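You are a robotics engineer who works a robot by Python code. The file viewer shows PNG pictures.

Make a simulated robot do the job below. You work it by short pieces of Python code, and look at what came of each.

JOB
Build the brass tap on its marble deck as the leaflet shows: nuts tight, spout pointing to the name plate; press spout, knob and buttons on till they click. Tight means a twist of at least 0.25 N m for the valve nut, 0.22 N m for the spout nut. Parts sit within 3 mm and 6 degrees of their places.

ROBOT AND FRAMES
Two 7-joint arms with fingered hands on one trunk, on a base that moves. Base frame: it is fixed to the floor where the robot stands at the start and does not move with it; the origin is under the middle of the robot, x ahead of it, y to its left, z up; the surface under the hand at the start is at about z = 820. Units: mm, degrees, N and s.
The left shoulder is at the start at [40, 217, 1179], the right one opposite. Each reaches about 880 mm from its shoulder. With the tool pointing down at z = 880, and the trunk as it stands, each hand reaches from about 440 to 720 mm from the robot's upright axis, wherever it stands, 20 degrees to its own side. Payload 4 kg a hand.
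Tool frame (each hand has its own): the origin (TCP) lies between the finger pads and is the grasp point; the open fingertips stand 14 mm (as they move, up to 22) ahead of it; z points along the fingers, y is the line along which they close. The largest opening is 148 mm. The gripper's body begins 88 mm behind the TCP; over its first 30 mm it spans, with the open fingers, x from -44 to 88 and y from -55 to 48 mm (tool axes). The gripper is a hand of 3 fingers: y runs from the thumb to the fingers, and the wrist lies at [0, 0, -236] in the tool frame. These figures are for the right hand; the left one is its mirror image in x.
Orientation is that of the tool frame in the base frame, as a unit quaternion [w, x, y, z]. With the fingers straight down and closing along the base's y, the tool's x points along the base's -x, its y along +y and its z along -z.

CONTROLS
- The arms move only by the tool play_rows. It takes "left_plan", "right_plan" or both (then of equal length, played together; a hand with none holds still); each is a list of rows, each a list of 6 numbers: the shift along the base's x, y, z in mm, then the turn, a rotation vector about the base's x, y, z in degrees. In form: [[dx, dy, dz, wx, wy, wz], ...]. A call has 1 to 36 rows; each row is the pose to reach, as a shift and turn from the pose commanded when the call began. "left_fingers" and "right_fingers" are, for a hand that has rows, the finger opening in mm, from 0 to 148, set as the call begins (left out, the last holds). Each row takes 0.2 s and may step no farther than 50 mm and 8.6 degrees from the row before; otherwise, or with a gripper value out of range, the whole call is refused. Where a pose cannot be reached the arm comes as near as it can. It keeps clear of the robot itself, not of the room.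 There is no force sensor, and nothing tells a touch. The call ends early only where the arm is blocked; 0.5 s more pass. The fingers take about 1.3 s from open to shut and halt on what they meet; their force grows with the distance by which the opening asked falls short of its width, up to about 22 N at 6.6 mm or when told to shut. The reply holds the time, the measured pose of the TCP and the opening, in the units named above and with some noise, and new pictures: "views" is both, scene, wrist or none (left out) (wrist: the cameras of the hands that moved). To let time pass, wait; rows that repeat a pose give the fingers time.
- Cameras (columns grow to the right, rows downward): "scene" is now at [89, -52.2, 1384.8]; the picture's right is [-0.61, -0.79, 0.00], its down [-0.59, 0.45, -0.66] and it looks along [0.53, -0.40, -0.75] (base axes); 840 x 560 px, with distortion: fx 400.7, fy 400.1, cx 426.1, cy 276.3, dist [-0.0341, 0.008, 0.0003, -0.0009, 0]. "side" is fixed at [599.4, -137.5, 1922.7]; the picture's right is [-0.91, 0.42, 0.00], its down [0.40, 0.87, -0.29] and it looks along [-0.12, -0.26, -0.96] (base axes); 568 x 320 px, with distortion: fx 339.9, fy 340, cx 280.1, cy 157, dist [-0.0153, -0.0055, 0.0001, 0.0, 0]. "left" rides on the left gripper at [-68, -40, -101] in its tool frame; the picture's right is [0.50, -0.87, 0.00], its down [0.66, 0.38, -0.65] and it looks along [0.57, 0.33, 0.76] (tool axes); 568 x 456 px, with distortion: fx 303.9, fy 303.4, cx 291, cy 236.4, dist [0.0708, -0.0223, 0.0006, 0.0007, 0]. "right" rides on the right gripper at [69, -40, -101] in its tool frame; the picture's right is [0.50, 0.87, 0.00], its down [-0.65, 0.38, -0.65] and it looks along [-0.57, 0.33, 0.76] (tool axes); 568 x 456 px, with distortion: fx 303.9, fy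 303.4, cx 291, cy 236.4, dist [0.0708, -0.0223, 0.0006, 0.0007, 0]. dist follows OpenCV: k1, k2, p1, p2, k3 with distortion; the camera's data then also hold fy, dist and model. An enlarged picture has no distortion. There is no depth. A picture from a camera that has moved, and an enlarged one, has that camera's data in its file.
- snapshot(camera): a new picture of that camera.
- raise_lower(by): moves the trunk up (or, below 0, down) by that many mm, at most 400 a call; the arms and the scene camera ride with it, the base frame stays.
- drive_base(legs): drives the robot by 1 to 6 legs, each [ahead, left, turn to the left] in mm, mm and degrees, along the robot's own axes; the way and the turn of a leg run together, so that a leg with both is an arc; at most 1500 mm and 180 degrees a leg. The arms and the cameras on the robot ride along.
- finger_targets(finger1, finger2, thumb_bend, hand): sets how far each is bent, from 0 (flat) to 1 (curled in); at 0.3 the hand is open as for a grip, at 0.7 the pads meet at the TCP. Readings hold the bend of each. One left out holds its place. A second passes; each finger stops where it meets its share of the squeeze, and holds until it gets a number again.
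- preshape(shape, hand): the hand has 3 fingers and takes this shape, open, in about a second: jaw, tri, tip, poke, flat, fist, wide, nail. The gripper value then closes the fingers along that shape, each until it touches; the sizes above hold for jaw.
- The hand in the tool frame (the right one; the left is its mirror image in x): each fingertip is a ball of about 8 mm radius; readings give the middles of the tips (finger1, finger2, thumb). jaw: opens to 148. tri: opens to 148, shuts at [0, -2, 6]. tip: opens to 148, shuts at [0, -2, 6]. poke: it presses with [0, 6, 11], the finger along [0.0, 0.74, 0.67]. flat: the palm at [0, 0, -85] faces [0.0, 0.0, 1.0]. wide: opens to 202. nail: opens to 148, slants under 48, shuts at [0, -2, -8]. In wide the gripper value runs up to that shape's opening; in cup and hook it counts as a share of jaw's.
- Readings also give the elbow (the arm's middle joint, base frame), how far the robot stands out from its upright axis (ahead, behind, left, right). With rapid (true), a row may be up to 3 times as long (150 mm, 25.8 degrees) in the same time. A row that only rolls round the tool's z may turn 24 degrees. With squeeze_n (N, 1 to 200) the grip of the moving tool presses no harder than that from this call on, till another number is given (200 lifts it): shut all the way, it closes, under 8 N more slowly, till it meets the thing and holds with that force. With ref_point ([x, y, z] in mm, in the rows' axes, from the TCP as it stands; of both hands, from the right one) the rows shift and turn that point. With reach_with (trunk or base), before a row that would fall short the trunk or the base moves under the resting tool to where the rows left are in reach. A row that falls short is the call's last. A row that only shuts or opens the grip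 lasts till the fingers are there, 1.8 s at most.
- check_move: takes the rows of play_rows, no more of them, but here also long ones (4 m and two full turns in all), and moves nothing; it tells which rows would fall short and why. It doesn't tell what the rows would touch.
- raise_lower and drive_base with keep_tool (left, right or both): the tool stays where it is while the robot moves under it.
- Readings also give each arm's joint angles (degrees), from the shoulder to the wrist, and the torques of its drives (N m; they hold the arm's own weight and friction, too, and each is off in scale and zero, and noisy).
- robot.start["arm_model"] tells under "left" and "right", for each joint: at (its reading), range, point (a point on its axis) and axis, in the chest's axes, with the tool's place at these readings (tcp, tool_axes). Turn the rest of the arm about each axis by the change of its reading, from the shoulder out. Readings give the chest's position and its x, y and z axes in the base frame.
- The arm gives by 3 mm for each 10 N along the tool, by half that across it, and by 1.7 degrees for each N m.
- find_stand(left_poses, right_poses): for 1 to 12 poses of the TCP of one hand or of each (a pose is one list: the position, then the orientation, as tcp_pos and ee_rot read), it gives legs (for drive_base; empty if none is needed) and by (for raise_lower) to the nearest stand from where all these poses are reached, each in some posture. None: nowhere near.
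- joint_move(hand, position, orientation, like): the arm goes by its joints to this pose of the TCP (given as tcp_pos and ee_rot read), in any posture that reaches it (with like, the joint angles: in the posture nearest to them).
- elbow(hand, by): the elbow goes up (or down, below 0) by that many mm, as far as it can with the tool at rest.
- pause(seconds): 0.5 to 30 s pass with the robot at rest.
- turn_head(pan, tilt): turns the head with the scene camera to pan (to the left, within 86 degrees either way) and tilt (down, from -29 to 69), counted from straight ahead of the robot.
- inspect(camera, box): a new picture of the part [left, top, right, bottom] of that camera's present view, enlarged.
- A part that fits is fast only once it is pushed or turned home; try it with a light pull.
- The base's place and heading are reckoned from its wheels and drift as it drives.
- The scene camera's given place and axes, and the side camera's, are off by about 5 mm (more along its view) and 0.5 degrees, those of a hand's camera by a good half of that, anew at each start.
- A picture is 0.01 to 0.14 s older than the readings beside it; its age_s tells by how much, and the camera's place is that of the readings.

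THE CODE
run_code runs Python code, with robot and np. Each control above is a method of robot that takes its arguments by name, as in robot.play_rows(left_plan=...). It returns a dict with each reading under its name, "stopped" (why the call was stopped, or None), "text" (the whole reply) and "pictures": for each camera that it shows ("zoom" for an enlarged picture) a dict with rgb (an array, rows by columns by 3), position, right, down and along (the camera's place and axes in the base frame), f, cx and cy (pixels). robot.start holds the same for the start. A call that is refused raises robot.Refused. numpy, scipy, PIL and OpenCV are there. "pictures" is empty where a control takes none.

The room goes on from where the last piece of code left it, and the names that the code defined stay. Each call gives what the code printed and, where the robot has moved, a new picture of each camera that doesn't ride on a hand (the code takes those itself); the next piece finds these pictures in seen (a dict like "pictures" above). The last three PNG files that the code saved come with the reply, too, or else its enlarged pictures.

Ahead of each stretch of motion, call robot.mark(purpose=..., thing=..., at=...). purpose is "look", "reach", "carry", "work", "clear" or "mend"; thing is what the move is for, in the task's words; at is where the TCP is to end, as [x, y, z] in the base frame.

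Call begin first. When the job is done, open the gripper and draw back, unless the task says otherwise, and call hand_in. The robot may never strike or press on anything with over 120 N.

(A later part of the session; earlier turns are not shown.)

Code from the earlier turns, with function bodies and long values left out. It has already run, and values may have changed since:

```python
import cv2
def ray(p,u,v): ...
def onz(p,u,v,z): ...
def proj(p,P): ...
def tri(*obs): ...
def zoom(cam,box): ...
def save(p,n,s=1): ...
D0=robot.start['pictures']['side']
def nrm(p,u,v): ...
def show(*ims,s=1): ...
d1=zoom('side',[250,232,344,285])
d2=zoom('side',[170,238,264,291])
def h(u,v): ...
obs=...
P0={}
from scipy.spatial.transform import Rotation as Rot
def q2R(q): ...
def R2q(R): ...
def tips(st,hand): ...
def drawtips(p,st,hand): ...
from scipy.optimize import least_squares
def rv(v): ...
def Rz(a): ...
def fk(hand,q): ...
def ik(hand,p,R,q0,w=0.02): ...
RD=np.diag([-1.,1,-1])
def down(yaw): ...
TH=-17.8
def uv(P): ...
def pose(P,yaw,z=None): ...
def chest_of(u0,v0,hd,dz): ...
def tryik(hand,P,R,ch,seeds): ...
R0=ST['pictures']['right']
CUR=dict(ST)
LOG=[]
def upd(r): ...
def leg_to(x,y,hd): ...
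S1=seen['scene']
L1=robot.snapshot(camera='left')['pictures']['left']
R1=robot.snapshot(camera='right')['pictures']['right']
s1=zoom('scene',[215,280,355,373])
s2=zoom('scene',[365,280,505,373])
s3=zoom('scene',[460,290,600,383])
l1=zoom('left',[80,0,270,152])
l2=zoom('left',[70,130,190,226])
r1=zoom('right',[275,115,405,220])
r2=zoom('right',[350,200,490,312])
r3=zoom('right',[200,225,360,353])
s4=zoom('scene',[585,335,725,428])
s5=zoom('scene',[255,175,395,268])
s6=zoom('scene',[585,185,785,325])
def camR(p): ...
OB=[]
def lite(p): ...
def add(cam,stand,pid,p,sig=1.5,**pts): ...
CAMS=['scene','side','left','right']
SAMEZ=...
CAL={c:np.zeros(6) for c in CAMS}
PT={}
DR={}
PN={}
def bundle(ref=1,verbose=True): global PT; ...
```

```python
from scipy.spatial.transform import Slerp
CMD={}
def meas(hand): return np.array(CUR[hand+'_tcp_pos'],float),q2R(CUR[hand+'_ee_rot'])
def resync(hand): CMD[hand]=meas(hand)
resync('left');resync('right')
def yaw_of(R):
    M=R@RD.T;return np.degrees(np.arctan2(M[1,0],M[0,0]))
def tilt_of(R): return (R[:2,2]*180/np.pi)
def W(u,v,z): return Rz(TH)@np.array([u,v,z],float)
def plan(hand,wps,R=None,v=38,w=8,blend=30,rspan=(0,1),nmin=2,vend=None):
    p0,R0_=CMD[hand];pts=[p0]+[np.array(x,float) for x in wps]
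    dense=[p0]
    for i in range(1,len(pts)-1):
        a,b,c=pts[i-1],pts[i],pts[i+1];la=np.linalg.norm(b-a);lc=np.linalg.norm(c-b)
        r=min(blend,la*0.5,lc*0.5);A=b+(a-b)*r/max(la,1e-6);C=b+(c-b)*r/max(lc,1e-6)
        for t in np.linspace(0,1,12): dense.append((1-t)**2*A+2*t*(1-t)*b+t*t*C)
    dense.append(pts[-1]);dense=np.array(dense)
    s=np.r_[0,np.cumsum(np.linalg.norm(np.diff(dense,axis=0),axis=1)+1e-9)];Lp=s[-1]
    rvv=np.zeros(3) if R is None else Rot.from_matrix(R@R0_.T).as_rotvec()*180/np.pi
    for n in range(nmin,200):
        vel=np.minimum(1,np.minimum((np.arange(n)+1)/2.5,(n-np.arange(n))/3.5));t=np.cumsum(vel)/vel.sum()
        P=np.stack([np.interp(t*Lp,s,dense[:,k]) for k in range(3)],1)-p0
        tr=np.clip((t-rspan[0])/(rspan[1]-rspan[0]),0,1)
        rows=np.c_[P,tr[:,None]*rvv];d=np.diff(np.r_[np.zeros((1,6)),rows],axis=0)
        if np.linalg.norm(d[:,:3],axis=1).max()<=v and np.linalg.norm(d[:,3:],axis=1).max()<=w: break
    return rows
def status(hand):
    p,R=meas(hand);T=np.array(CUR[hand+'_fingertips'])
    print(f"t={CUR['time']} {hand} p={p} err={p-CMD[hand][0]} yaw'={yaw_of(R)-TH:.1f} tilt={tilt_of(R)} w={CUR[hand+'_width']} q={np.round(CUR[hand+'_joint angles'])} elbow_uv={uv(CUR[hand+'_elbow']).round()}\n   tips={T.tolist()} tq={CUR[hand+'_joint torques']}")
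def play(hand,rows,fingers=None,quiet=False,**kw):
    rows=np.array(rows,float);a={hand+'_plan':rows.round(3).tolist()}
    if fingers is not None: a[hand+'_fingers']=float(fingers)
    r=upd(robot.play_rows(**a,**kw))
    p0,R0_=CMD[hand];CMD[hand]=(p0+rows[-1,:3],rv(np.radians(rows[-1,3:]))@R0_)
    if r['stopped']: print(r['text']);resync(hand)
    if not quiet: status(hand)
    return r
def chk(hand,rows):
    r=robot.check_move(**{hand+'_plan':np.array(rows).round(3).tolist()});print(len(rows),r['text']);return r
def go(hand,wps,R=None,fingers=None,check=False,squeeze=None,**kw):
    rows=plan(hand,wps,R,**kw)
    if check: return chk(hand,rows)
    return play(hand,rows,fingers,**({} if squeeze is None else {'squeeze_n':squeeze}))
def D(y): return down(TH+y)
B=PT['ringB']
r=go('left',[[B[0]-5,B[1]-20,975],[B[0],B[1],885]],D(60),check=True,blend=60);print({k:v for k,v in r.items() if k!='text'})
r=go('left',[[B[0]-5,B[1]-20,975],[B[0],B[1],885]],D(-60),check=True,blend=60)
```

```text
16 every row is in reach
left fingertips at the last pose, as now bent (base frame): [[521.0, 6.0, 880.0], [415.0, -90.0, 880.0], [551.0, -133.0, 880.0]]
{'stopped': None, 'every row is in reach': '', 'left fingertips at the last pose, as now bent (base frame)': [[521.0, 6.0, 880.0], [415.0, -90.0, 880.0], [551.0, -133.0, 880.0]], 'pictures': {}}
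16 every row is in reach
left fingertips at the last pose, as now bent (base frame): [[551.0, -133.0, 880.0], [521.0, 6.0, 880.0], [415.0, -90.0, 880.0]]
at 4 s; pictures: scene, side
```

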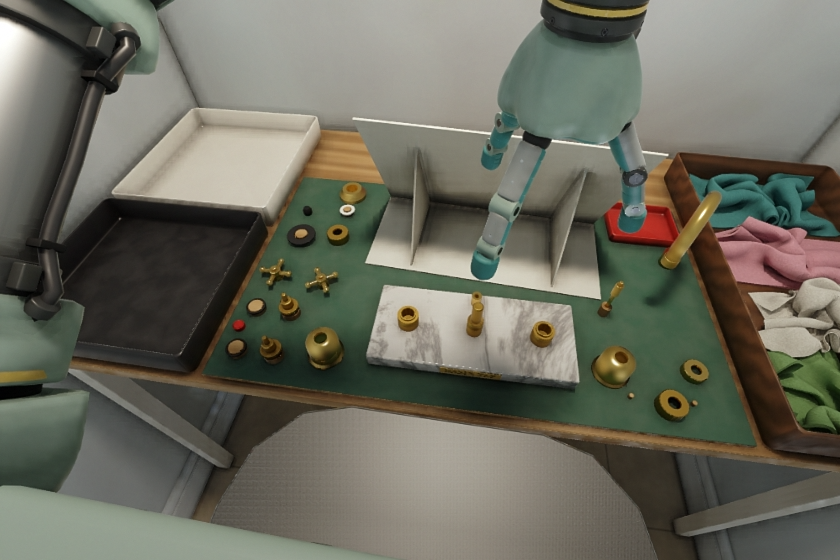

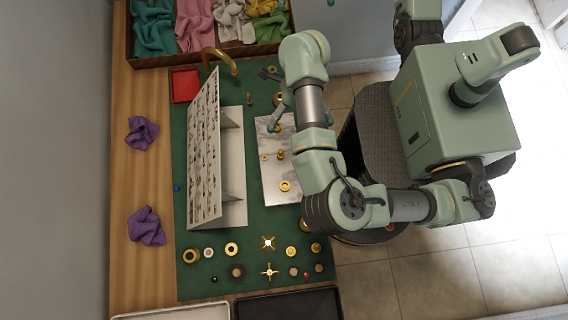

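```python
robot.mark(purpose='reach',thing='first O-ring',at=[float(B[0]),float(B[1]),845])
r=go('left',[[B[0]-5,B[1]-20,975],[B[0],B[1],890]],D(60),fingers=46,blend=60)
def cor(p,cam):
    E=CAL[cam];R=camR(p);Rt=R@rv(np.radians(E[3:]));q=dict(p)
    q['position']=np.array(p['position'],float)+R@E[:3];q['right'],q['down'],q['along']=Rt.T;return q
def snap(cam): return robot.snapshot(camera=cam)['pictures'][cam]
FULL={}
def look(cam,P,half,full=None):
    # enlarged picture centred on world point P, +-half mm wide
    p=cor(snap(cam) if full is None else full,cam);u,v=proj(p,P);dep=(np.array(P)-p['position'])@p['along']
    Hh,Ww=p['rgb'].shape[:2];hw=max(half*p['f']/dep,Ww/12);hh=hw*Hh/Ww
    u=np.clip(u,hw,Ww-hw);v=np.clip(v,hh,Hh-hh)
    return zoom(cam,[round(u-hw),round(v-hh),round(u+hw),round(v+hh)])
L2=snap('left');s7=look('scene',[B[0],B[1],875],60)
show(L2,s=2);show(drawtips(cor(s7,'scene'),CUR,'left'))
```

```text
t=8.3 left p=[495.4 -72.  891.3] err=[0.01 1.64 1.3 ] yaw'=60.0 tilt=[ 0.19 -0.17] w=45.4 q=[  91.   71. -103.  131. -127.   97.    1.] elbow_uv=[ 328.  308. 1177.]
   tips=[[-26.0, 15.7, 5.4], [26.8, 17.2, 5.4], [-0.1, -31.0, 5.8]] tq=[11.17, -0.78, 6.19, 1.22, 0.01, -0.16, 0.0]
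at 8 s; pictures: scene, side, p0023.png, p0024.png
```

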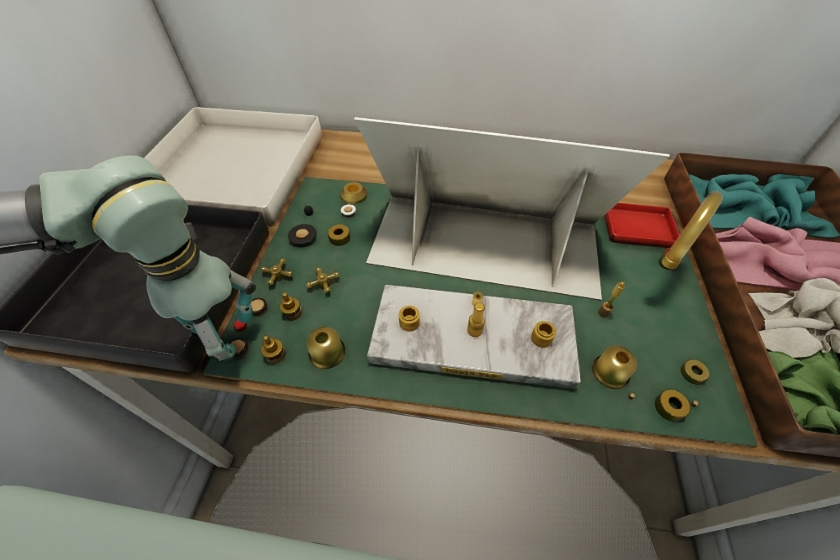

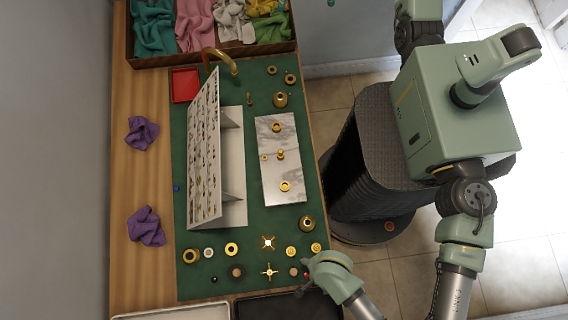

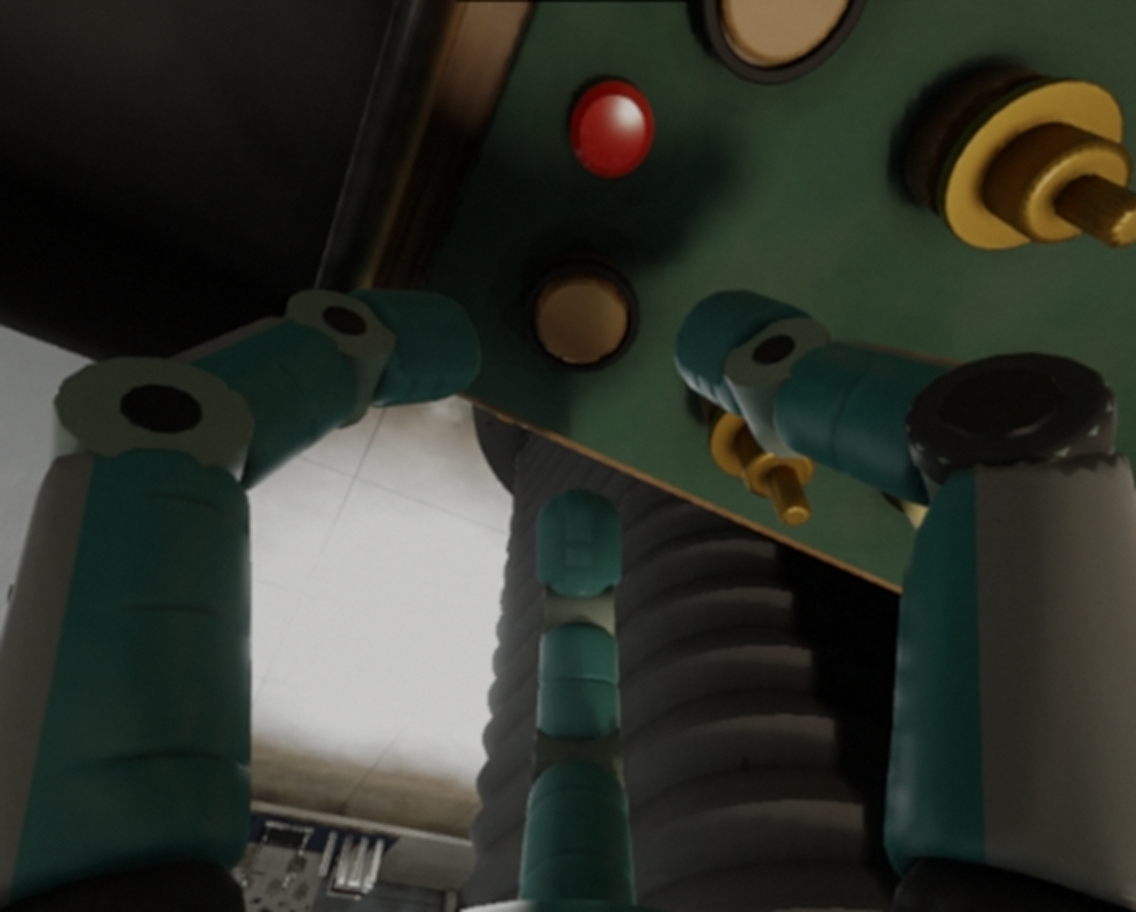

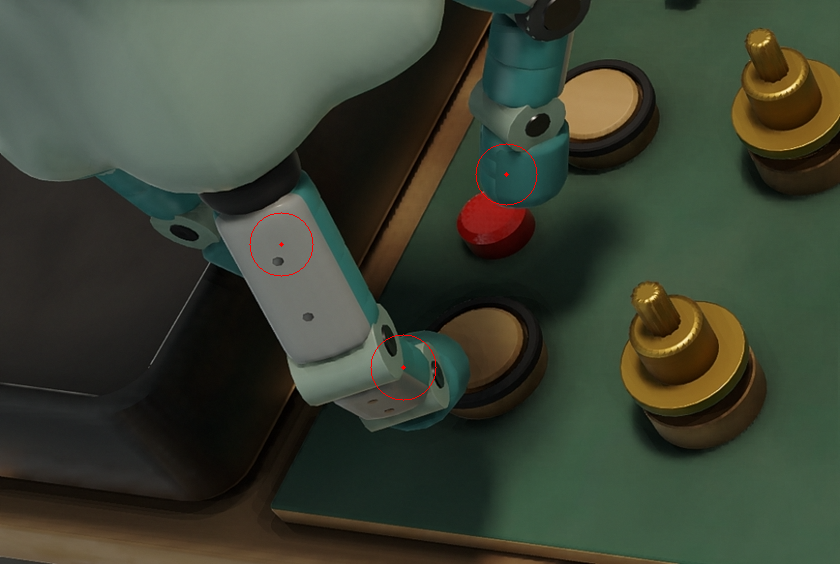

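```python
from scipy.ndimage import gaussian_filter,map_coordinates
def bright(im,g=0.65):
    x=im.astype(np.float32)/255;x=x/max(np.percentile(x,99.5),0.2);return (np.clip(x,0,1)**g*255).astype(np.uint8)
def topview(p,X,half,n=480):
    # up = +u, left = +v (as the robot sees the table)
    g=(np.arange(n)-(n-1)/2)*2*half/n;cc,rr=np.meshgrid(g,g)
    P=np.array(X)+(-rr)[...,None]*W(1,0,0)+(-cc)[...,None]*W(0,1,0)
    m=proj(p,P).astype(np.float32)
    return cv2.remap(p['rgb'],m[...,0],m[...,1],cv2.INTER_CUBIC)
def tvxy(X,half,n,P):
    d=uv(np.array(P)-np.array(X)).T;return np.stack([(n-1)/2-d[1]*n/2/half,(n-1)/2-d[0]*n/2/half],-1)
def edgepts(p,X,r,band,pol=0,arcs=None,na=120,sig=1.0,ch=None):
    im=p['rgb'].astype(np.float32);im=np.sqrt(im+4)
    im=gaussian_filter(im,(sig,sig,0))
    an=np.arange(na)*360/na
    if arcs is not None: an=np.array([a for a in an if any((a-lo)%360<=(hi-lo) for lo,hi in arcs)])
    rs=r+np.arange(-band,band+1e-6,0.04);dirs=np.stack([np.cos(np.radians(an+TH)),np.sin(np.radians(an+TH)),0*an],1)
    P=np.array(X)+dirs[:,None,:]*rs[None,:,None];m=proj(p,P)
    I=np.stack([map_coordinates(im[...,c],[m[...,1],m[...,0]],order=3,mode='nearest') for c in range(3)],-1)
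    G=np.gradient(I,axis=1)/0.04
    if ch is not None: g=G@np.array(ch,float)
    elif pol==0: g=np.linalg.norm(G,axis=2)
    else: g=pol*G.sum(2)
    return an,rs,dirs,g
def fitc(p,X,r,band=1.5,pol=0,arcs=None,rfix=False,ch=None,rtol=0.8):
    X=np.array(X,float)
    an,rs,dirs,g=edgepts(p,X,r,band+rtol+0.3,pol,arcs,ch=ch)
    gn=np.clip(g,0,None);gn=gn/(np.percentile(gn.max(1),60)+1e-6);gn=np.minimum(gn,1.3);gn=gaussian_filter(gn,(0,2))
    best=(-1,);st=np.arange(-band,band+1e-6,0.1);ia=np.arange(len(an))
    dx,dy=np.meshgrid(st,st);dx=dx.ravel();dy=dy.ravel()
    al=dx[:,None]*dirs[:,0]+dy[:,None]*dirs[:,1];pe2=(dx**2+dy**2)[:,None]-al**2
    for dr in ([0] if rfix else np.arange(-rtol,rtol+1e-6,0.1)):
        rr=al+np.sqrt(np.maximum((r+dr)**2-pe2,0));k=np.round((rr-rs[0])/0.04).astype(int);ok=(k>=0)&(k<len(rs))
        sc=(gn[ia,np.clip(k,0,len(rs)-1)]*ok).mean(1);j=sc.argmax()
        if sc[j]>best[0]: best=(sc[j],dx[j],dy[j],dr)
    X=X+[best[1],best[2],0];r=r+best[3]
    for it in range(2):
        an,rs,dirs,g=edgepts(p,X,r,0.32,pol,arcs,ch=ch);k=g.argmax(1);gm=g.max(1)
        ok=(k>0)&(k<len(rs)-1)&(gm>0.25*np.percentile(gm,70));Q=X+dirs[ok]*rs[k[ok],None]
        if ok.sum()<8: print('fitc: few edges');break
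        s=least_squares(lambda c:np.linalg.norm(Q[:,:2]-c[:2],axis=1)-(r if rfix else c[2]),[X[0],X[1],r],loss='cauchy',f_scale=0.06)
        X=np.r_[s.x[:2],X[2]];r=r if rfix else s.x[2]
    return dict(X=X,r=r,n=int(ok.sum()),mad=float(np.median(np.abs(s.fun))) if ok.sum()>=8 else 9,px=proj(p,X),pic=p,Q=Q)
def tv(p,X,half,fits=(),n=420,circ=(),label=None):
    im=bright(topview(p,X,half,n)).copy()
    def onplane(P):
        o=p['position'];return o+(P-o)*((X[2]-o[2])/(P[...,2:3]-o[2]))
    for f in fits:
        for q in tvxy(X,half,n,onplane(f['Q'])[:,None,:].reshape(-1,3).T.T) if False else [tvxy(X,half,n,onplane(Q)) for Q in f['Q']]:
            cv2.circle(im,(int(round(q[0])),int(round(q[1]))),1,(255,0,255),-1)
        q=tvxy(X,half,n,onplane(f['X']));cv2.drawMarker(im,(int(q[0]),int(q[1])),(255,0,255),0,8)
    for C,r in circ:
        for a in range(0,360,6):
            q=tvxy(X,half,n,onplane(np.array(C)+r*np.array([np.cos(np.radians(a)),np.sin(np.radians(a)),0])));cv2.circle(im,(int(round(q[0])),int(round(q[1]))),1,(0,255,255),-1)
    cv2.drawMarker(im,(n//2,n//2),(0,255,0),0,10)
    cv2.putText(im,(label or '')+f' {n/2/half:.1f}px/mm',(4,14),0,0.45,(255,255,255),1)
    return im
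def pf(n,f): print(n,'X',f['X'],'uv',uv(f['X'])[:2],'r %.2f n %d mad %.3f'%(f['r'],f['n'],f['mad']))
l3=look('left',PT['ringB'],28,L2);l4=look('left',PT['red'],25,L2);l5=look('left',PT['cartB'],25,L2)
c3=cor(l3,'left');c4=cor(l4,'left');c5=cor(l5,'left');cs=cor(s1,'scene')
f1=fitc(c3,PT['ringB'],12.2,3,pol=-1);pf('ringB',f1)
f2=fitc(c4,PT['red'],9.2,3,ch=[-1,1,0]);pf('red',f2)
f3=fitc(cs,PT['ringB'],12.2,2,pol=-1);pf('ringB s',f3)
f4=fitc(cs,PT['ringB']-[0,0,1.5],16,2,pol=1);pf('ringB s out',f4)
show(np.vstack([np.hstack([tv(c3,PT['ringB'],20,[f1]),tv(c4,PT['red'],20,[f2]),tv(c5,PT['cartB'],20)]),np.hstack([tv(cs,PT['ringB'],20,[f3,f4]),tv(cs,PT['red'],20),tv(cor(d1,'side'),Rz(DR[0][2])@PT['ringB']+[*DR[0][:2],0],20)])]))
show(bright(drawtips(cor(look('left',np.array(CUR['left_tcp_pos']),55,L2),'left'),CUR,'left')),s=2)
```

```text
ringB X [498.78 -70.65 839.81] uv [496.5   85.21] r 11.92 n 112 mad 0.021
red X [542.36 -68.33 836.1 ] uv [537.28 100.74] r 8.96 n 120 mad 0.010
ringB s X [495.78 -73.62 839.81] uv [494.55  81.46] r 11.97 n 120 mad 0.038
ringB s out X [494.48 -74.55 838.31] uv [493.6   80.17] r 15.59 n 75 mad 0.036
at 8 s; pictures: p0025.png, p0026.png
```

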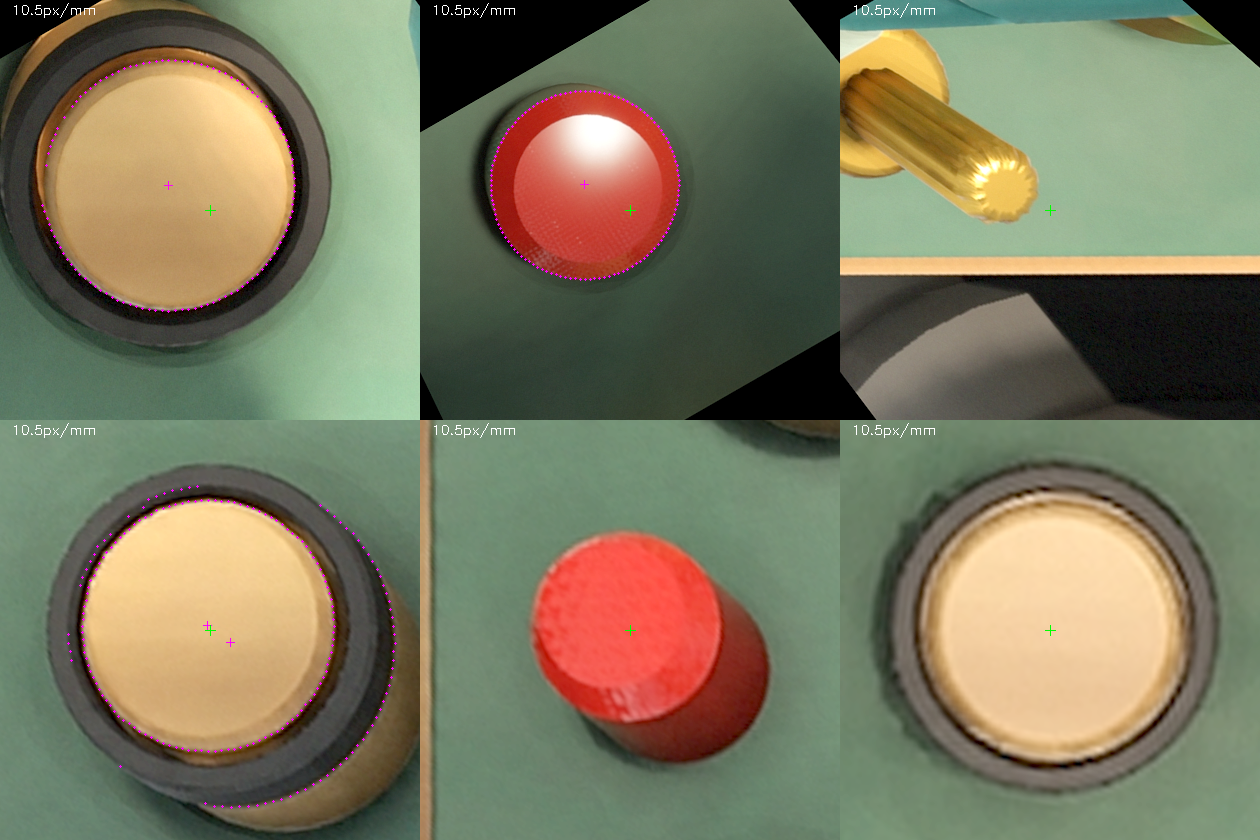

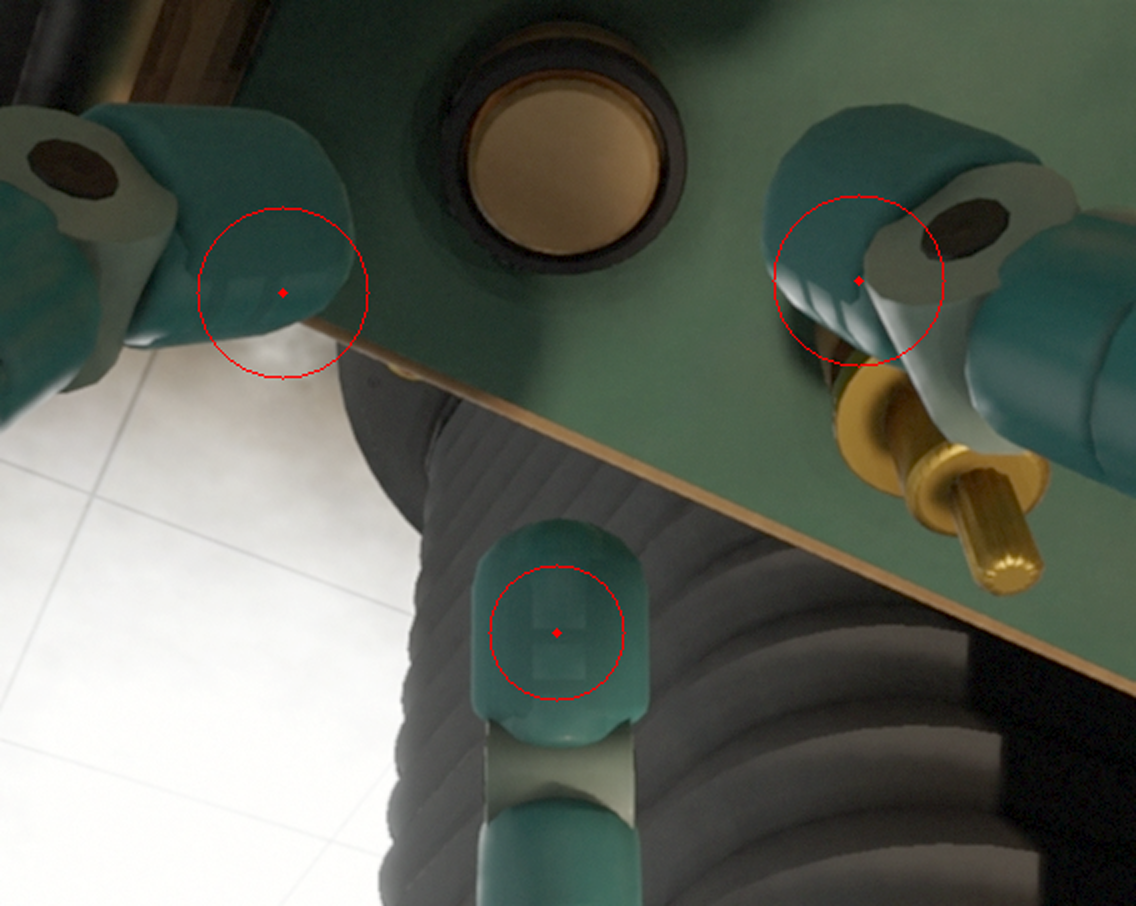

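```python
f5=fitc(c5,PT['cartB']+W(2.7,4.4,0),2.3,1,pol=0)
add('left',1,'l2',l3,1.5,ringB=f1['px'])
add('left',1,'l2',l4,3,red=proj(c4,PT['red']+W((210-188)/10.5,(630-588)/10.5,0)))
add('left',1,'l2',l5,2,cartB=proj(c5,PT['cartB']+W((210-187)/10.5,(1050-1005)/10.5,0)))
add('left',1,'l2',L2,1.5,cartA=(1124/2,221/2))
bundle()
T=tips(CUR,'left');caps=[look('left',t+[0,0,-5],20,L2) for t in T]
show(np.hstack([bright(c['rgb'],0.55) for c in caps]))
ST2=dict(CUR)
```

```text
scene [ 8.03 -0.97 -7.45  0.86  0.07 -0.59] [1.45 2.11 2.13 0.14 0.15 0.14]
side [ 3.86 -0.89 -1.63  0.04  0.02 -0.11] [3.77 2.84 3.6  0.16 0.21 0.2 ]
left [ 0.35  0.13  5.88  0.13 -0.19  0.04] [1.49 2.01 2.11 0.2  0.16 0.18]
right [-3.05  0.82 -1.23 -0.03 -0.15 -0.13] [2.19 1.9  2.27 0.19 0.19 0.18]
rms 0.5886663677980946 {0: array([0.1 , 2.49, 0.16])} [('seatR', 'r0', array([-1.4,  2.6])), ('guide', 'r0', array([ 0.5, -3. ])), ('bellL', 'r0', array([2.9, 3.1]))]
bellL [ 470.12 -206.67  871.32] [1.36 1.22 2.4 ] [510.8  -53.07]
bellR [ 364.88 -630.24  871.35] [1.56 1.67 2.4 ] [ 540.08 -488.52]
cartA [ 553.23 -151.38  879.7 ] [1.58 1.38 2.38] [573.02  24.98]
cartB [ 478.31 -128.22  879.76] [1.38 1.27 2.38] [494.61  24.14]
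deckBL [ 567.71 -309.01  851.75] [1.68 1.44 2.49] [ 635.   -120.67]
deckBR [ 474.86 -604.65  851.76] [1.83 1.8  2.49] [ 636.96 -430.55]
deckFL [ 439.53 -269.05  851.76] [1.37 1.26 2.48] [ 500.73 -121.81]
deckFR [ 346.59 -564.2   851.76] [1.5  1.62 2.49] [ 502.47 -431.24]
flange [ 838.99 -269.73  845.59] [2.53 1.96 2.83] [881.28  -0.34]
gasket [ 728.98 -164.99  838.21] [2.14 1.72 2.6 ] [744.53  65.75]
guide [ 504.65 -451.6   873.27] [1.62 1.47 2.5 ] [ 618.54 -275.71]
handA [ 637.59 -123.36  851.73] [1.86 1.56 2.5 ] [644.78  77.45]
handB [ 605.67 -203.98  851.74] [1.76 1.47 2.5 ] [639.03  -9.07]
knob [ 798.02 -175.77  841.05] [2.52 1.93 2.89] [813.55  76.59]
nutL [ 715.76 -234.92  842.84] [2.12 1.68 2.47] [753.31  -4.87]
nutR [ 297.04 -689.56  842.84] [1.6  1.8  2.47] [ 493.62 -565.75]
peg1 [ 322.12 -641.09  831.67] [1.55 1.69 2.48] [ 502.67 -511.93]
peg2 [ 294.98 -727.2   831.66] [1.69 1.9  2.49] [ 503.16 -602.22]
post [ 454.45 -435.7   918.96] [1.44 1.32 2.38] [ 565.89 -275.92]
red [540.55 -68.21 832.95] [1.56 1.4  2.49] [535.52 100.3 ]
ringA [571.14 -93.86 836.91] [1.66 1.45 2.45] [572.49  85.23]
ringB [496.73 -70.27 836.9 ] [1.44 1.33 2.44] [494.43  84.94]
rod [ 466.46 -665.57  910.09] [1.82 1.85 2.44] [ 647.59 -491.11]
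seatL [ 485.58 -339.    879.97] [1.44 1.27 2.4 ] [ 565.97 -174.33]
seatR [ 424.08 -533.06  879.99] [1.51 1.51 2.4 ] [ 566.73 -377.91]
snut [ 339.44 -754.7   837.46] [1.81 2.   2.54] [ 553.9 -614.8]
standL [ 642.31 -280.81  828.09] [2.   1.61 2.62] [697.41 -71.02]
standR [ 492.49 -674.09  828.09] [2.05 1.97 2.62] [ 674.98 -491.27]
white [ 784.26 -255.84  837.58] [2.34 1.84 2.76] [824.92  -3.85]
at 8 s; pictures: p0027.png
```

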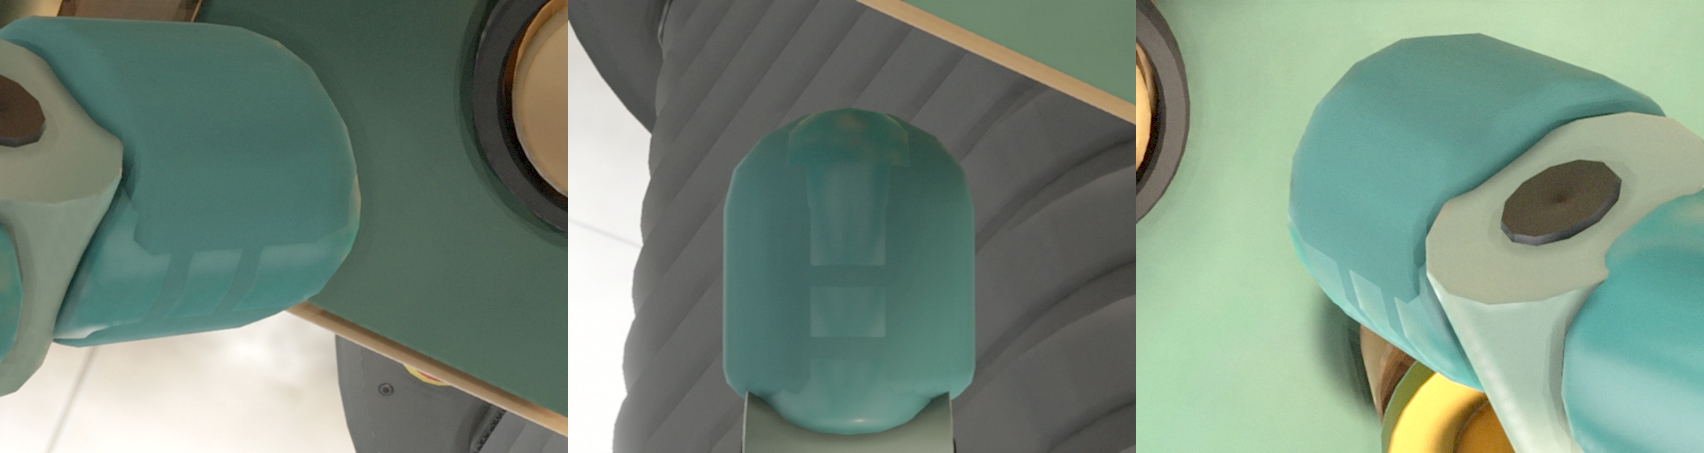

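```python
sil=[[(60,18),(150,21),(230,25),(273,36),(302,57),(346,120),(361,195),(351,246),(331,279),(303,303),(237,328),(150,338),(70,346)],
[(u-568,v) for u,v in [(724,370),(724,300),(724,210),(733,170),(763,140),(800,119),(848,108),(895,118),(935,140),(965,170),(974,210),(974,300),(974,370)]],
[(u-1136,v) for u,v in [(1650,101),(1560,64),(1479,33),(1403,39),(1356,63),(1316,107),(1294,156),(1289,215),(1300,251),(1320,286),(1390,346)]]]
pT,RT=meas('left');TT=np.array(CUR['left_fingertips'])
def capres(x,extra=False):
    rad,z,rho,tl,ox,oy=x;out=[]
    for i,ang in enumerate((150,30,-90)):
        e=np.array([np.cos(np.radians(ang)),np.sin(np.radians(ang)),0]);C=e*rad+[ox,oy,z];ax=-(np.array([0,0,1.])*np.cos(np.radians(tl))-e*np.sin(np.radians(tl)))
        S=C+np.linspace(0,25,60)[:,None]*ax;S=pT+S@RT.T
        lst=[(cor(caps[i],'left'),s) for s in sil[i]]
        if extra and i==2: lst=[(cor(s7,'scene'),s) for s in [(480,150),(482,178),(497,200),(520,207),(548,203),(565,185),(568,150)]]
        elif extra and i==1: lst=[(cor(s7,'scene'),s) for s in [(440,331),(460,345),(470,372),(462,400),(440,422)]]
        elif extra: lst=[]
        for c,s in lst:
            o,d=ray(c,*s);out.append(np.linalg.norm(np.cross(S-o,d),axis=1).min()-rho)
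    return np.array(out)
s=least_squares(capres,[33,10,10.5,25,0,0]);print(s.x,s.fun.round(1));print(capres(s.x,True))
print(TT,np.linalg.norm(TT[:,:2],axis=1))
```

```text
[  0.85 -92.82   0.27  35.95 -65.8  -37.31] [ 0.  -0.  -0.  -0.  -0.  -0.  -0.   0.   0.   0.  -0.   0.  -0.1  0.   0.  -0.   0.   0.  -0.  -0.  -0.  -0.   0.  -0.   0.   0.  -0.1  0.  -0.
  0.   0.  -0.  -0.  -0.  -0.  -0.   0. ]
[138.45 143.21 149.89 154.9  157.47 105.13 111.07 117.33 121.52 124.29 123.12 116.97]
[[-26.   15.7   5.4]
 [ 26.8  17.2   5.4]
 [ -0.1 -31.    5.8]] [30.37 31.84 31.  ]
at 8 s; pictures: none, as the robot has not moved
```

```python
s=least_squares(lambda x:np.r_[capres(x)/0.2,capres(x,True)/1.0,x[4:]/2],[33,10,10.5,25,0,0]);print(s.x,capres(s.x).round(1),capres(s.x,True).round(1))
for rho in (9.5,10,10.5,11,11.5):
    s=least_squares(lambda x:capres(np.r_[x[:2],rho,x[2:]]),[33,10,25,0,0]);print(rho,s.x,s.cost,capres(np.r_[s.x[:2],rho,s.x[2:]],True).round(1))
```

```text
[33.59 10.35 10.19 36.47 -2.49  0.67] [ 1.   0.4  0.1  0.3  0.1 -0.2 -0.   0.3  0.4  0.4  0.2 -0.7 -1.6  0.   0.1  0.3  0.6  0.  -0.3 -0.3 -0.4 -0.   0.6  0.3  0.1  0.1 -2.5 -0.9  0.6
  0.4  0.3  0.  -0.1 -0.1 -0.2 -0.2  0.7] [ 0.8  0.7  0.8  1.3  2.1  0.3 -1.  -1.2 -1.1  0.2  0.7 -0.8]
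9.5 [31.15  2.42 36.44 -7.31 -2.2 ] 6.138245186179895 [-1.7  3.4  8.5 11.9 13.8 -4.7  0.1  4.9  7.5  9.7  9.3  6.4]
10 [32.79  7.52 36.47 -4.17 -0.32] 6.7991214592927065 [-1.5  0.3  2.8  4.7  6.2 -1.7 -1.7  0.4  1.8  3.5  3.6  1.6]
10.5 [34.42 12.64 36.51 -1.03  1.57] 7.493531940299424 [ 3.2  1.9 -0.  -1.5 -1.5  2.   0.1 -1.8 -3.3 -2.7 -1.6 -3.1]
11 [36.07 17.88 36.56  2.18  3.5 ] 8.225750125650666 [ 9.4  6.7  1.8 -3.9 -9.2  5.8  3.7 -0.6 -5.5 -8.9 -6.4 -7.9]
11.5 [37.73 23.13 36.48  5.4   5.43] 8.991513100749195 [ 16.   12.6   6.6  -0.1  -5.6   9.6   7.5   2.9  -2.8  -8.9 -11.2 -10.3]
at 8 s; pictures: none, as the robot has not moved
```

```python
def onaxis(f,XY):
    o=f['pic']['position'];d=f['X']-o;t=((np.array(XY[:2])-o[:2])@d[:2])/(d[:2]@d[:2]);P=o+t*d
    return round(float(P[2]),2),round(float(f['r']*t),2),round(float(np.cross(d[:2]/np.linalg.norm(d[:2]),P[:2]-XY[:2])),2)
def grid(p,X,half,n=700,circ=(),fits=(),label=None):
    im=tv(p,X,half,fits,n,circ,label)
    return im
cs=cor(s1,'scene');c3=cor(l3,'left');cs2=cor(s2,'scene')
B=PT['ringB'];S=PT['seatL']
show(np.hstack([tv(cs,B,26,n=780,circ=[(B+[0,0,-0.7],15.7),(B+[0,0,-3.7],15.7),(B+[0,0,-11.7],15)]),tv(c3,B,26,n=780,circ=[(B+[0,0,-0.7],15.7),(B+[0,0,-3.7],15.7),(B+[0,0,-11.7],15)])]))
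show(np.hstack([tv(cs2,S+[0,0,0],32,n=780,circ=[(S,10.2),(S,12.4),(S+[0,0,-3],16.5),(S+[0,0,-28],16.5)]),tv(cor(l1,'left'),S,32,n=780,circ=[(S,10.2),(S,12.4),(S+[0,0,-3],16.5),(S+[0,0,-28],16.5)])]))
```

```text
at 8 s; pictures: p0028.png, p0029.png
```

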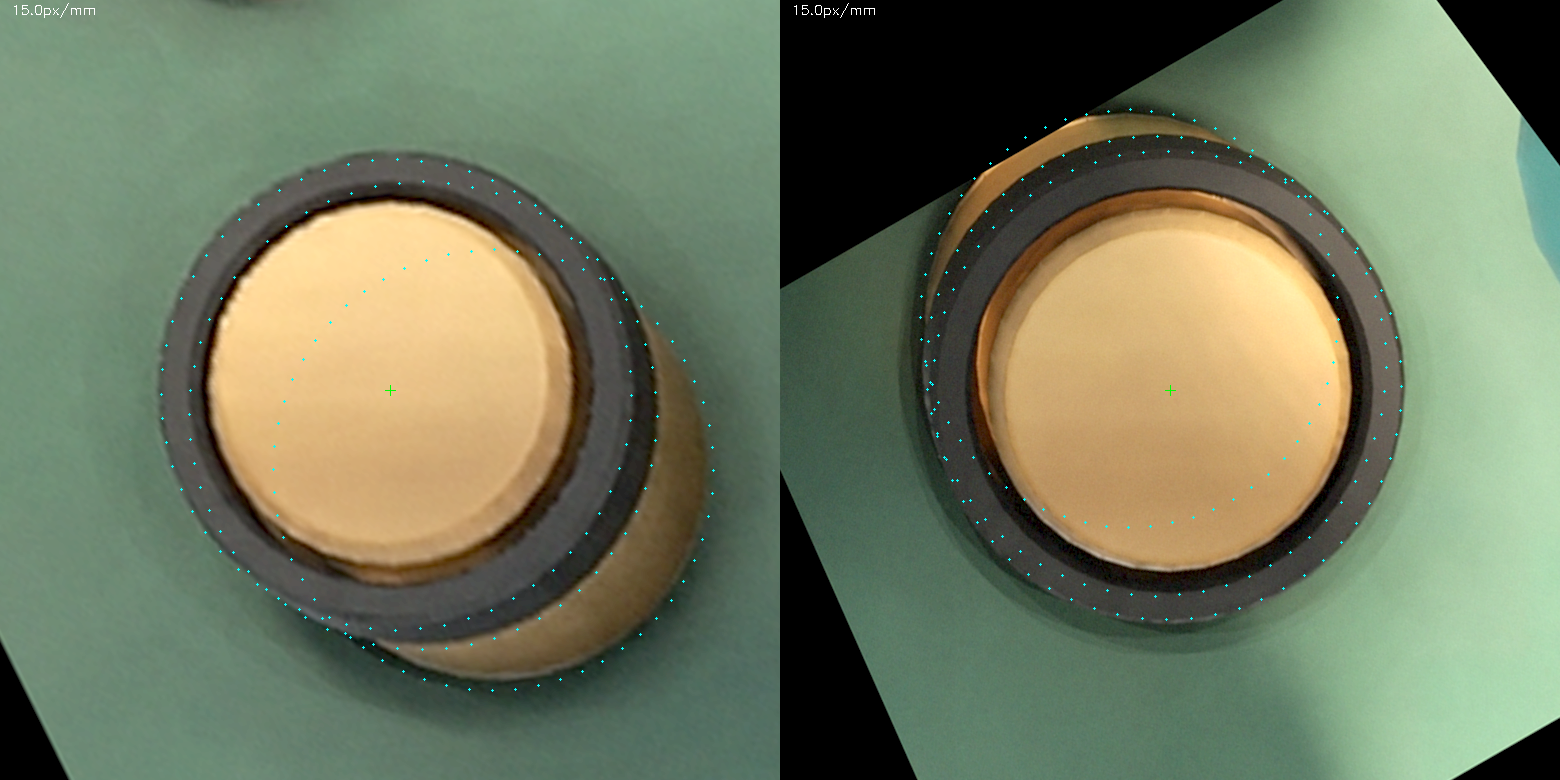

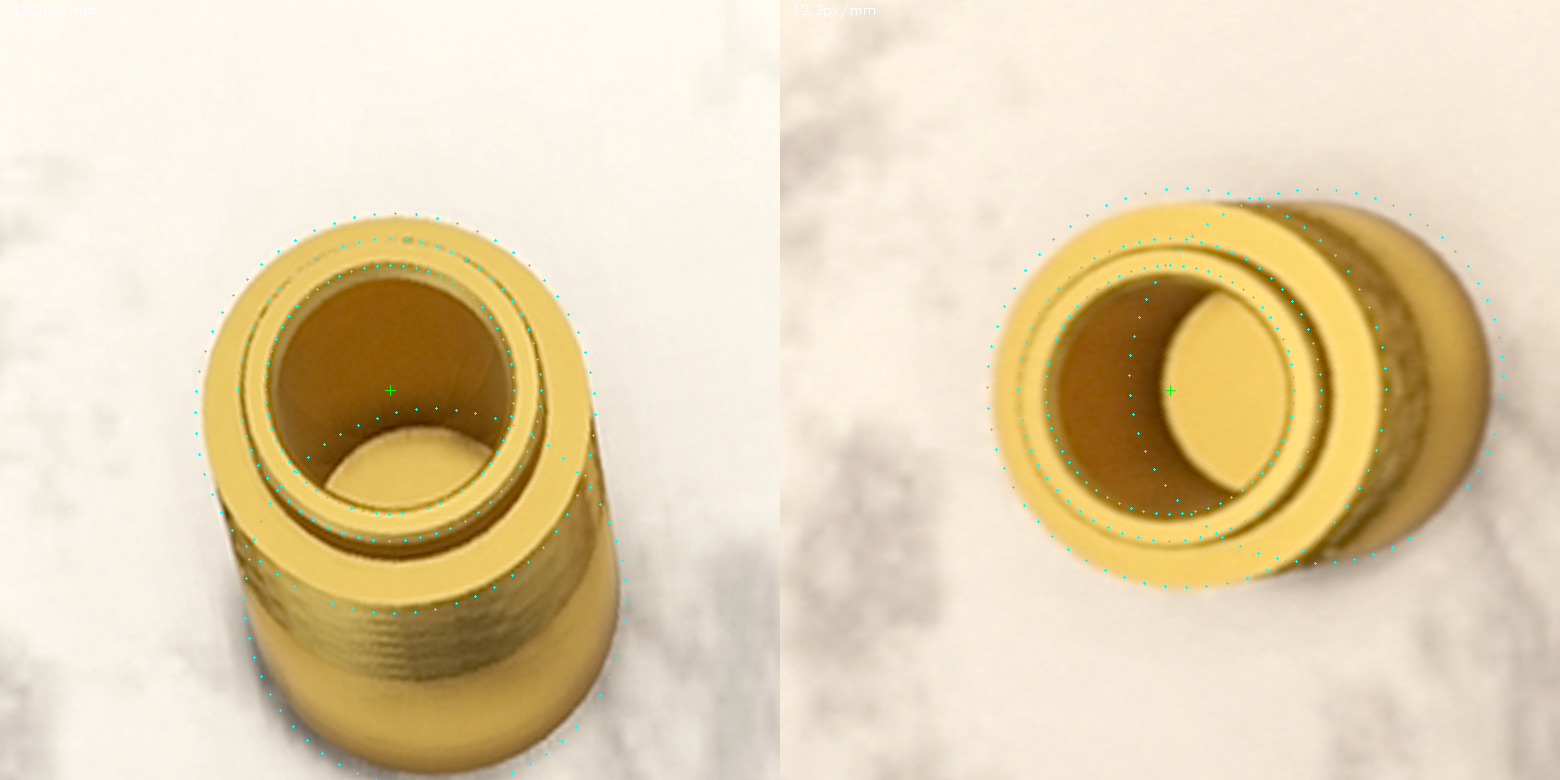

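```python
c7=cor(s7,'scene');print(proj(c7,PT['cartB']),proj(c7,PT['cartA']),proj(c7,PT['ringA']),c7['position'],cs['position'])
print(proj(cs,PT['cartB']),proj(cs,PT['cartA']))
pf('A s7',fitc(c7,PT['ringA'],12,2,pol=-1));pf('A s1',fitc(cs,PT['ringA'],12,2,pol=-1))
def goto(hand,P,via=(),R=None,**kw):
    # aim so that the measured pose (not the commanded one) lands on P
    off=CMD[hand][0]-meas(hand)[0]
    return go(hand,[np.array(x)+off for x in via]+[np.array(P)+off],R,**kw)
r=goto('left',[B[0],B[1],849],v=14)
L3=snap('left');l6=look('left',B,45,L3);s8=look('scene',B,45)
show(bright(l6['rgb']),s=2);show(s8)
```

```text
[646.08 293.9 ] [757.51  38.42] [592.79 104.76] [ 151.61 -303.82 1386.17] [ 151.61 -306.63 1386.15]
[297.48 348.28] [410.57  89.82]
A s7 X [571.63 -94.1  836.91] uv [573.03  85.15] r 12.03 n 89 mad 0.030
A s1 X [571.73 -94.08 836.91] uv [573.12  85.2 ] r 12.03 n 120 mad 0.036
t=9.9 left p=[496.1 -71.5 849.6] err=[-0.62  0.42  1.9 ] yaw'=60.0 tilt=[0.17 0.19] w=44.6 q=[  85.   70. -104.  129. -131.   91.    4.] elbow_uv=[ 337.  300. 1157.]
   tips=[[-26.7, 15.4, 7.2], [26.8, 17.2, 5.4], [-0.1, -31.0, 5.8]] tq=[10.06, 0.87, 5.22, 1.37, -0.1, -0.12, 0.05]
at 10 s; pictures: scene, side, p0030.png, p0031.png
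```

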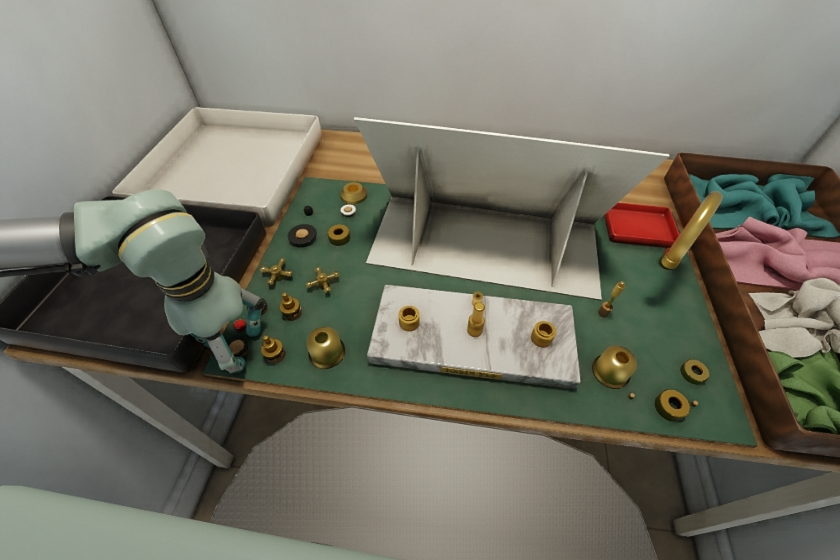

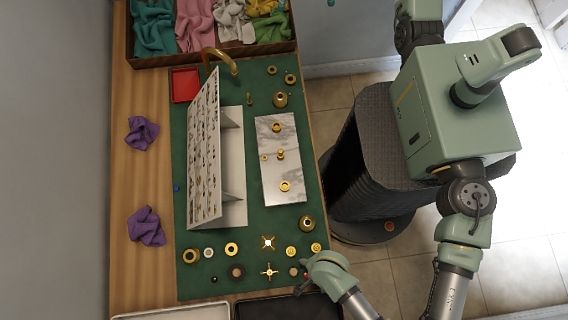

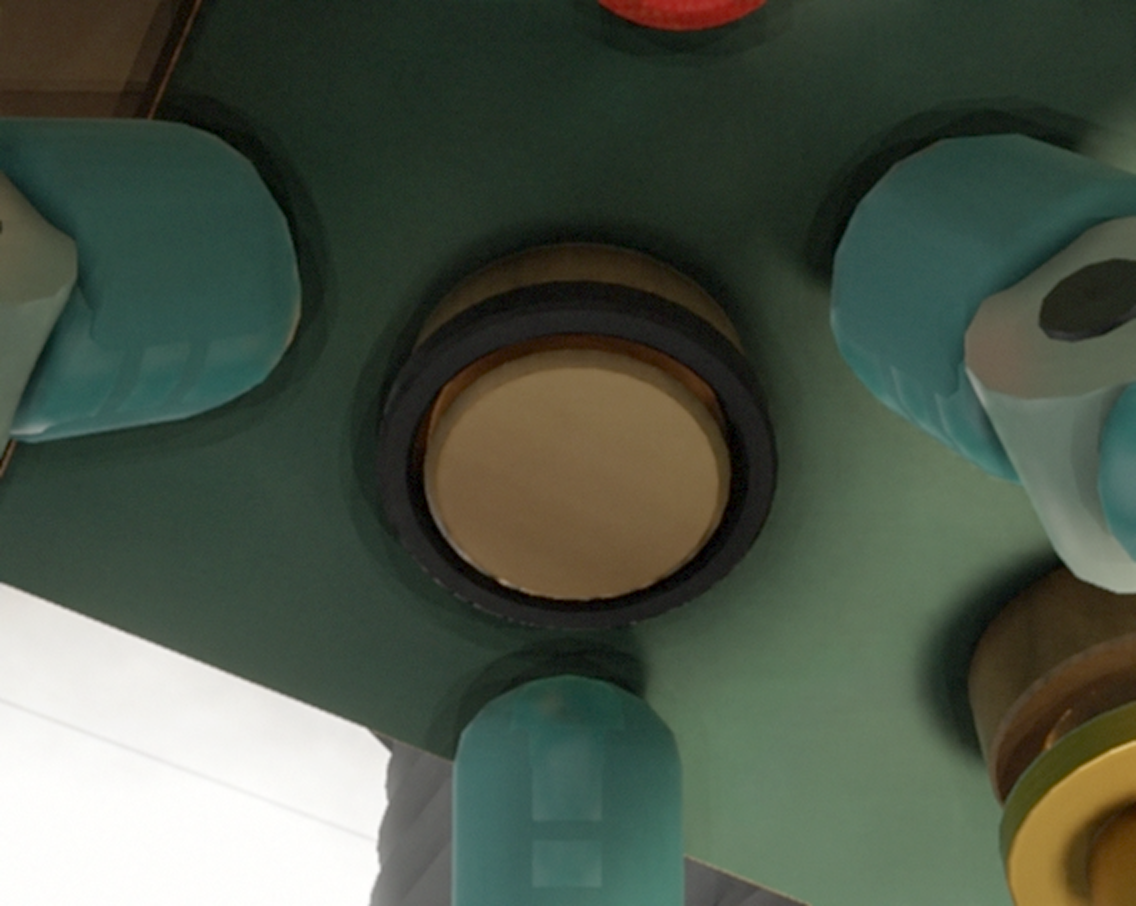

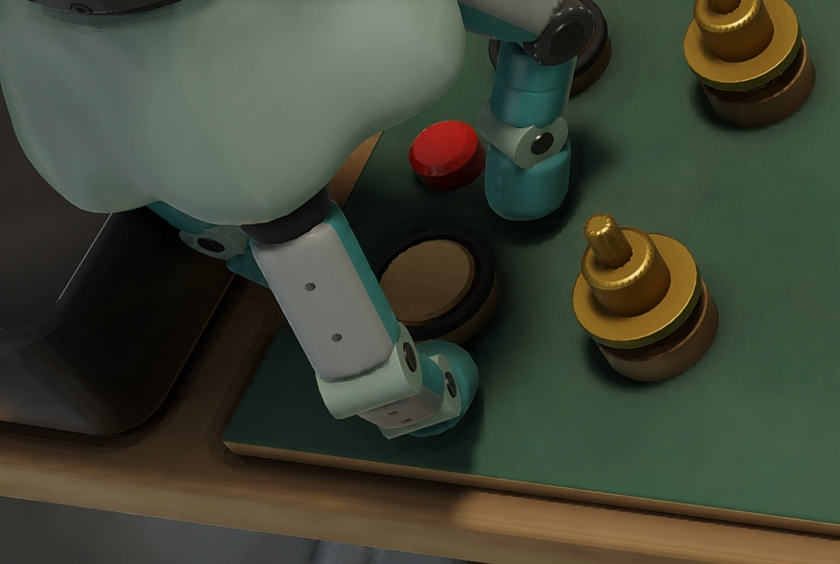

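```python
a=zoom('side',[270,255,364,308]);b=zoom('left',[0,60,250,260]);c=zoom('scene',[140,280,280,390])
show(a,s=2);show(bright(b['rgb'],0.5),s=2);show(bright(c['rgb'],0.5))
cS=cor(S1,'scene');cD=cor(D0,'side')
print(uv(tri((cS,262,214),(cD,236,298))[0]),uv(tri((cS,178,356),(cD,336,287))[0]))
print(CUR['left_bend'],LOG[-2]['left_bend'])
```

```text
[748.13 136.5  874.78] [454.97 145.65 864.22]
[0.57, 0.58, 0.58] [0.58, 0.58, 0.58]
at 10 s; pictures: p0032.png, p0033.png, p0034.png
```

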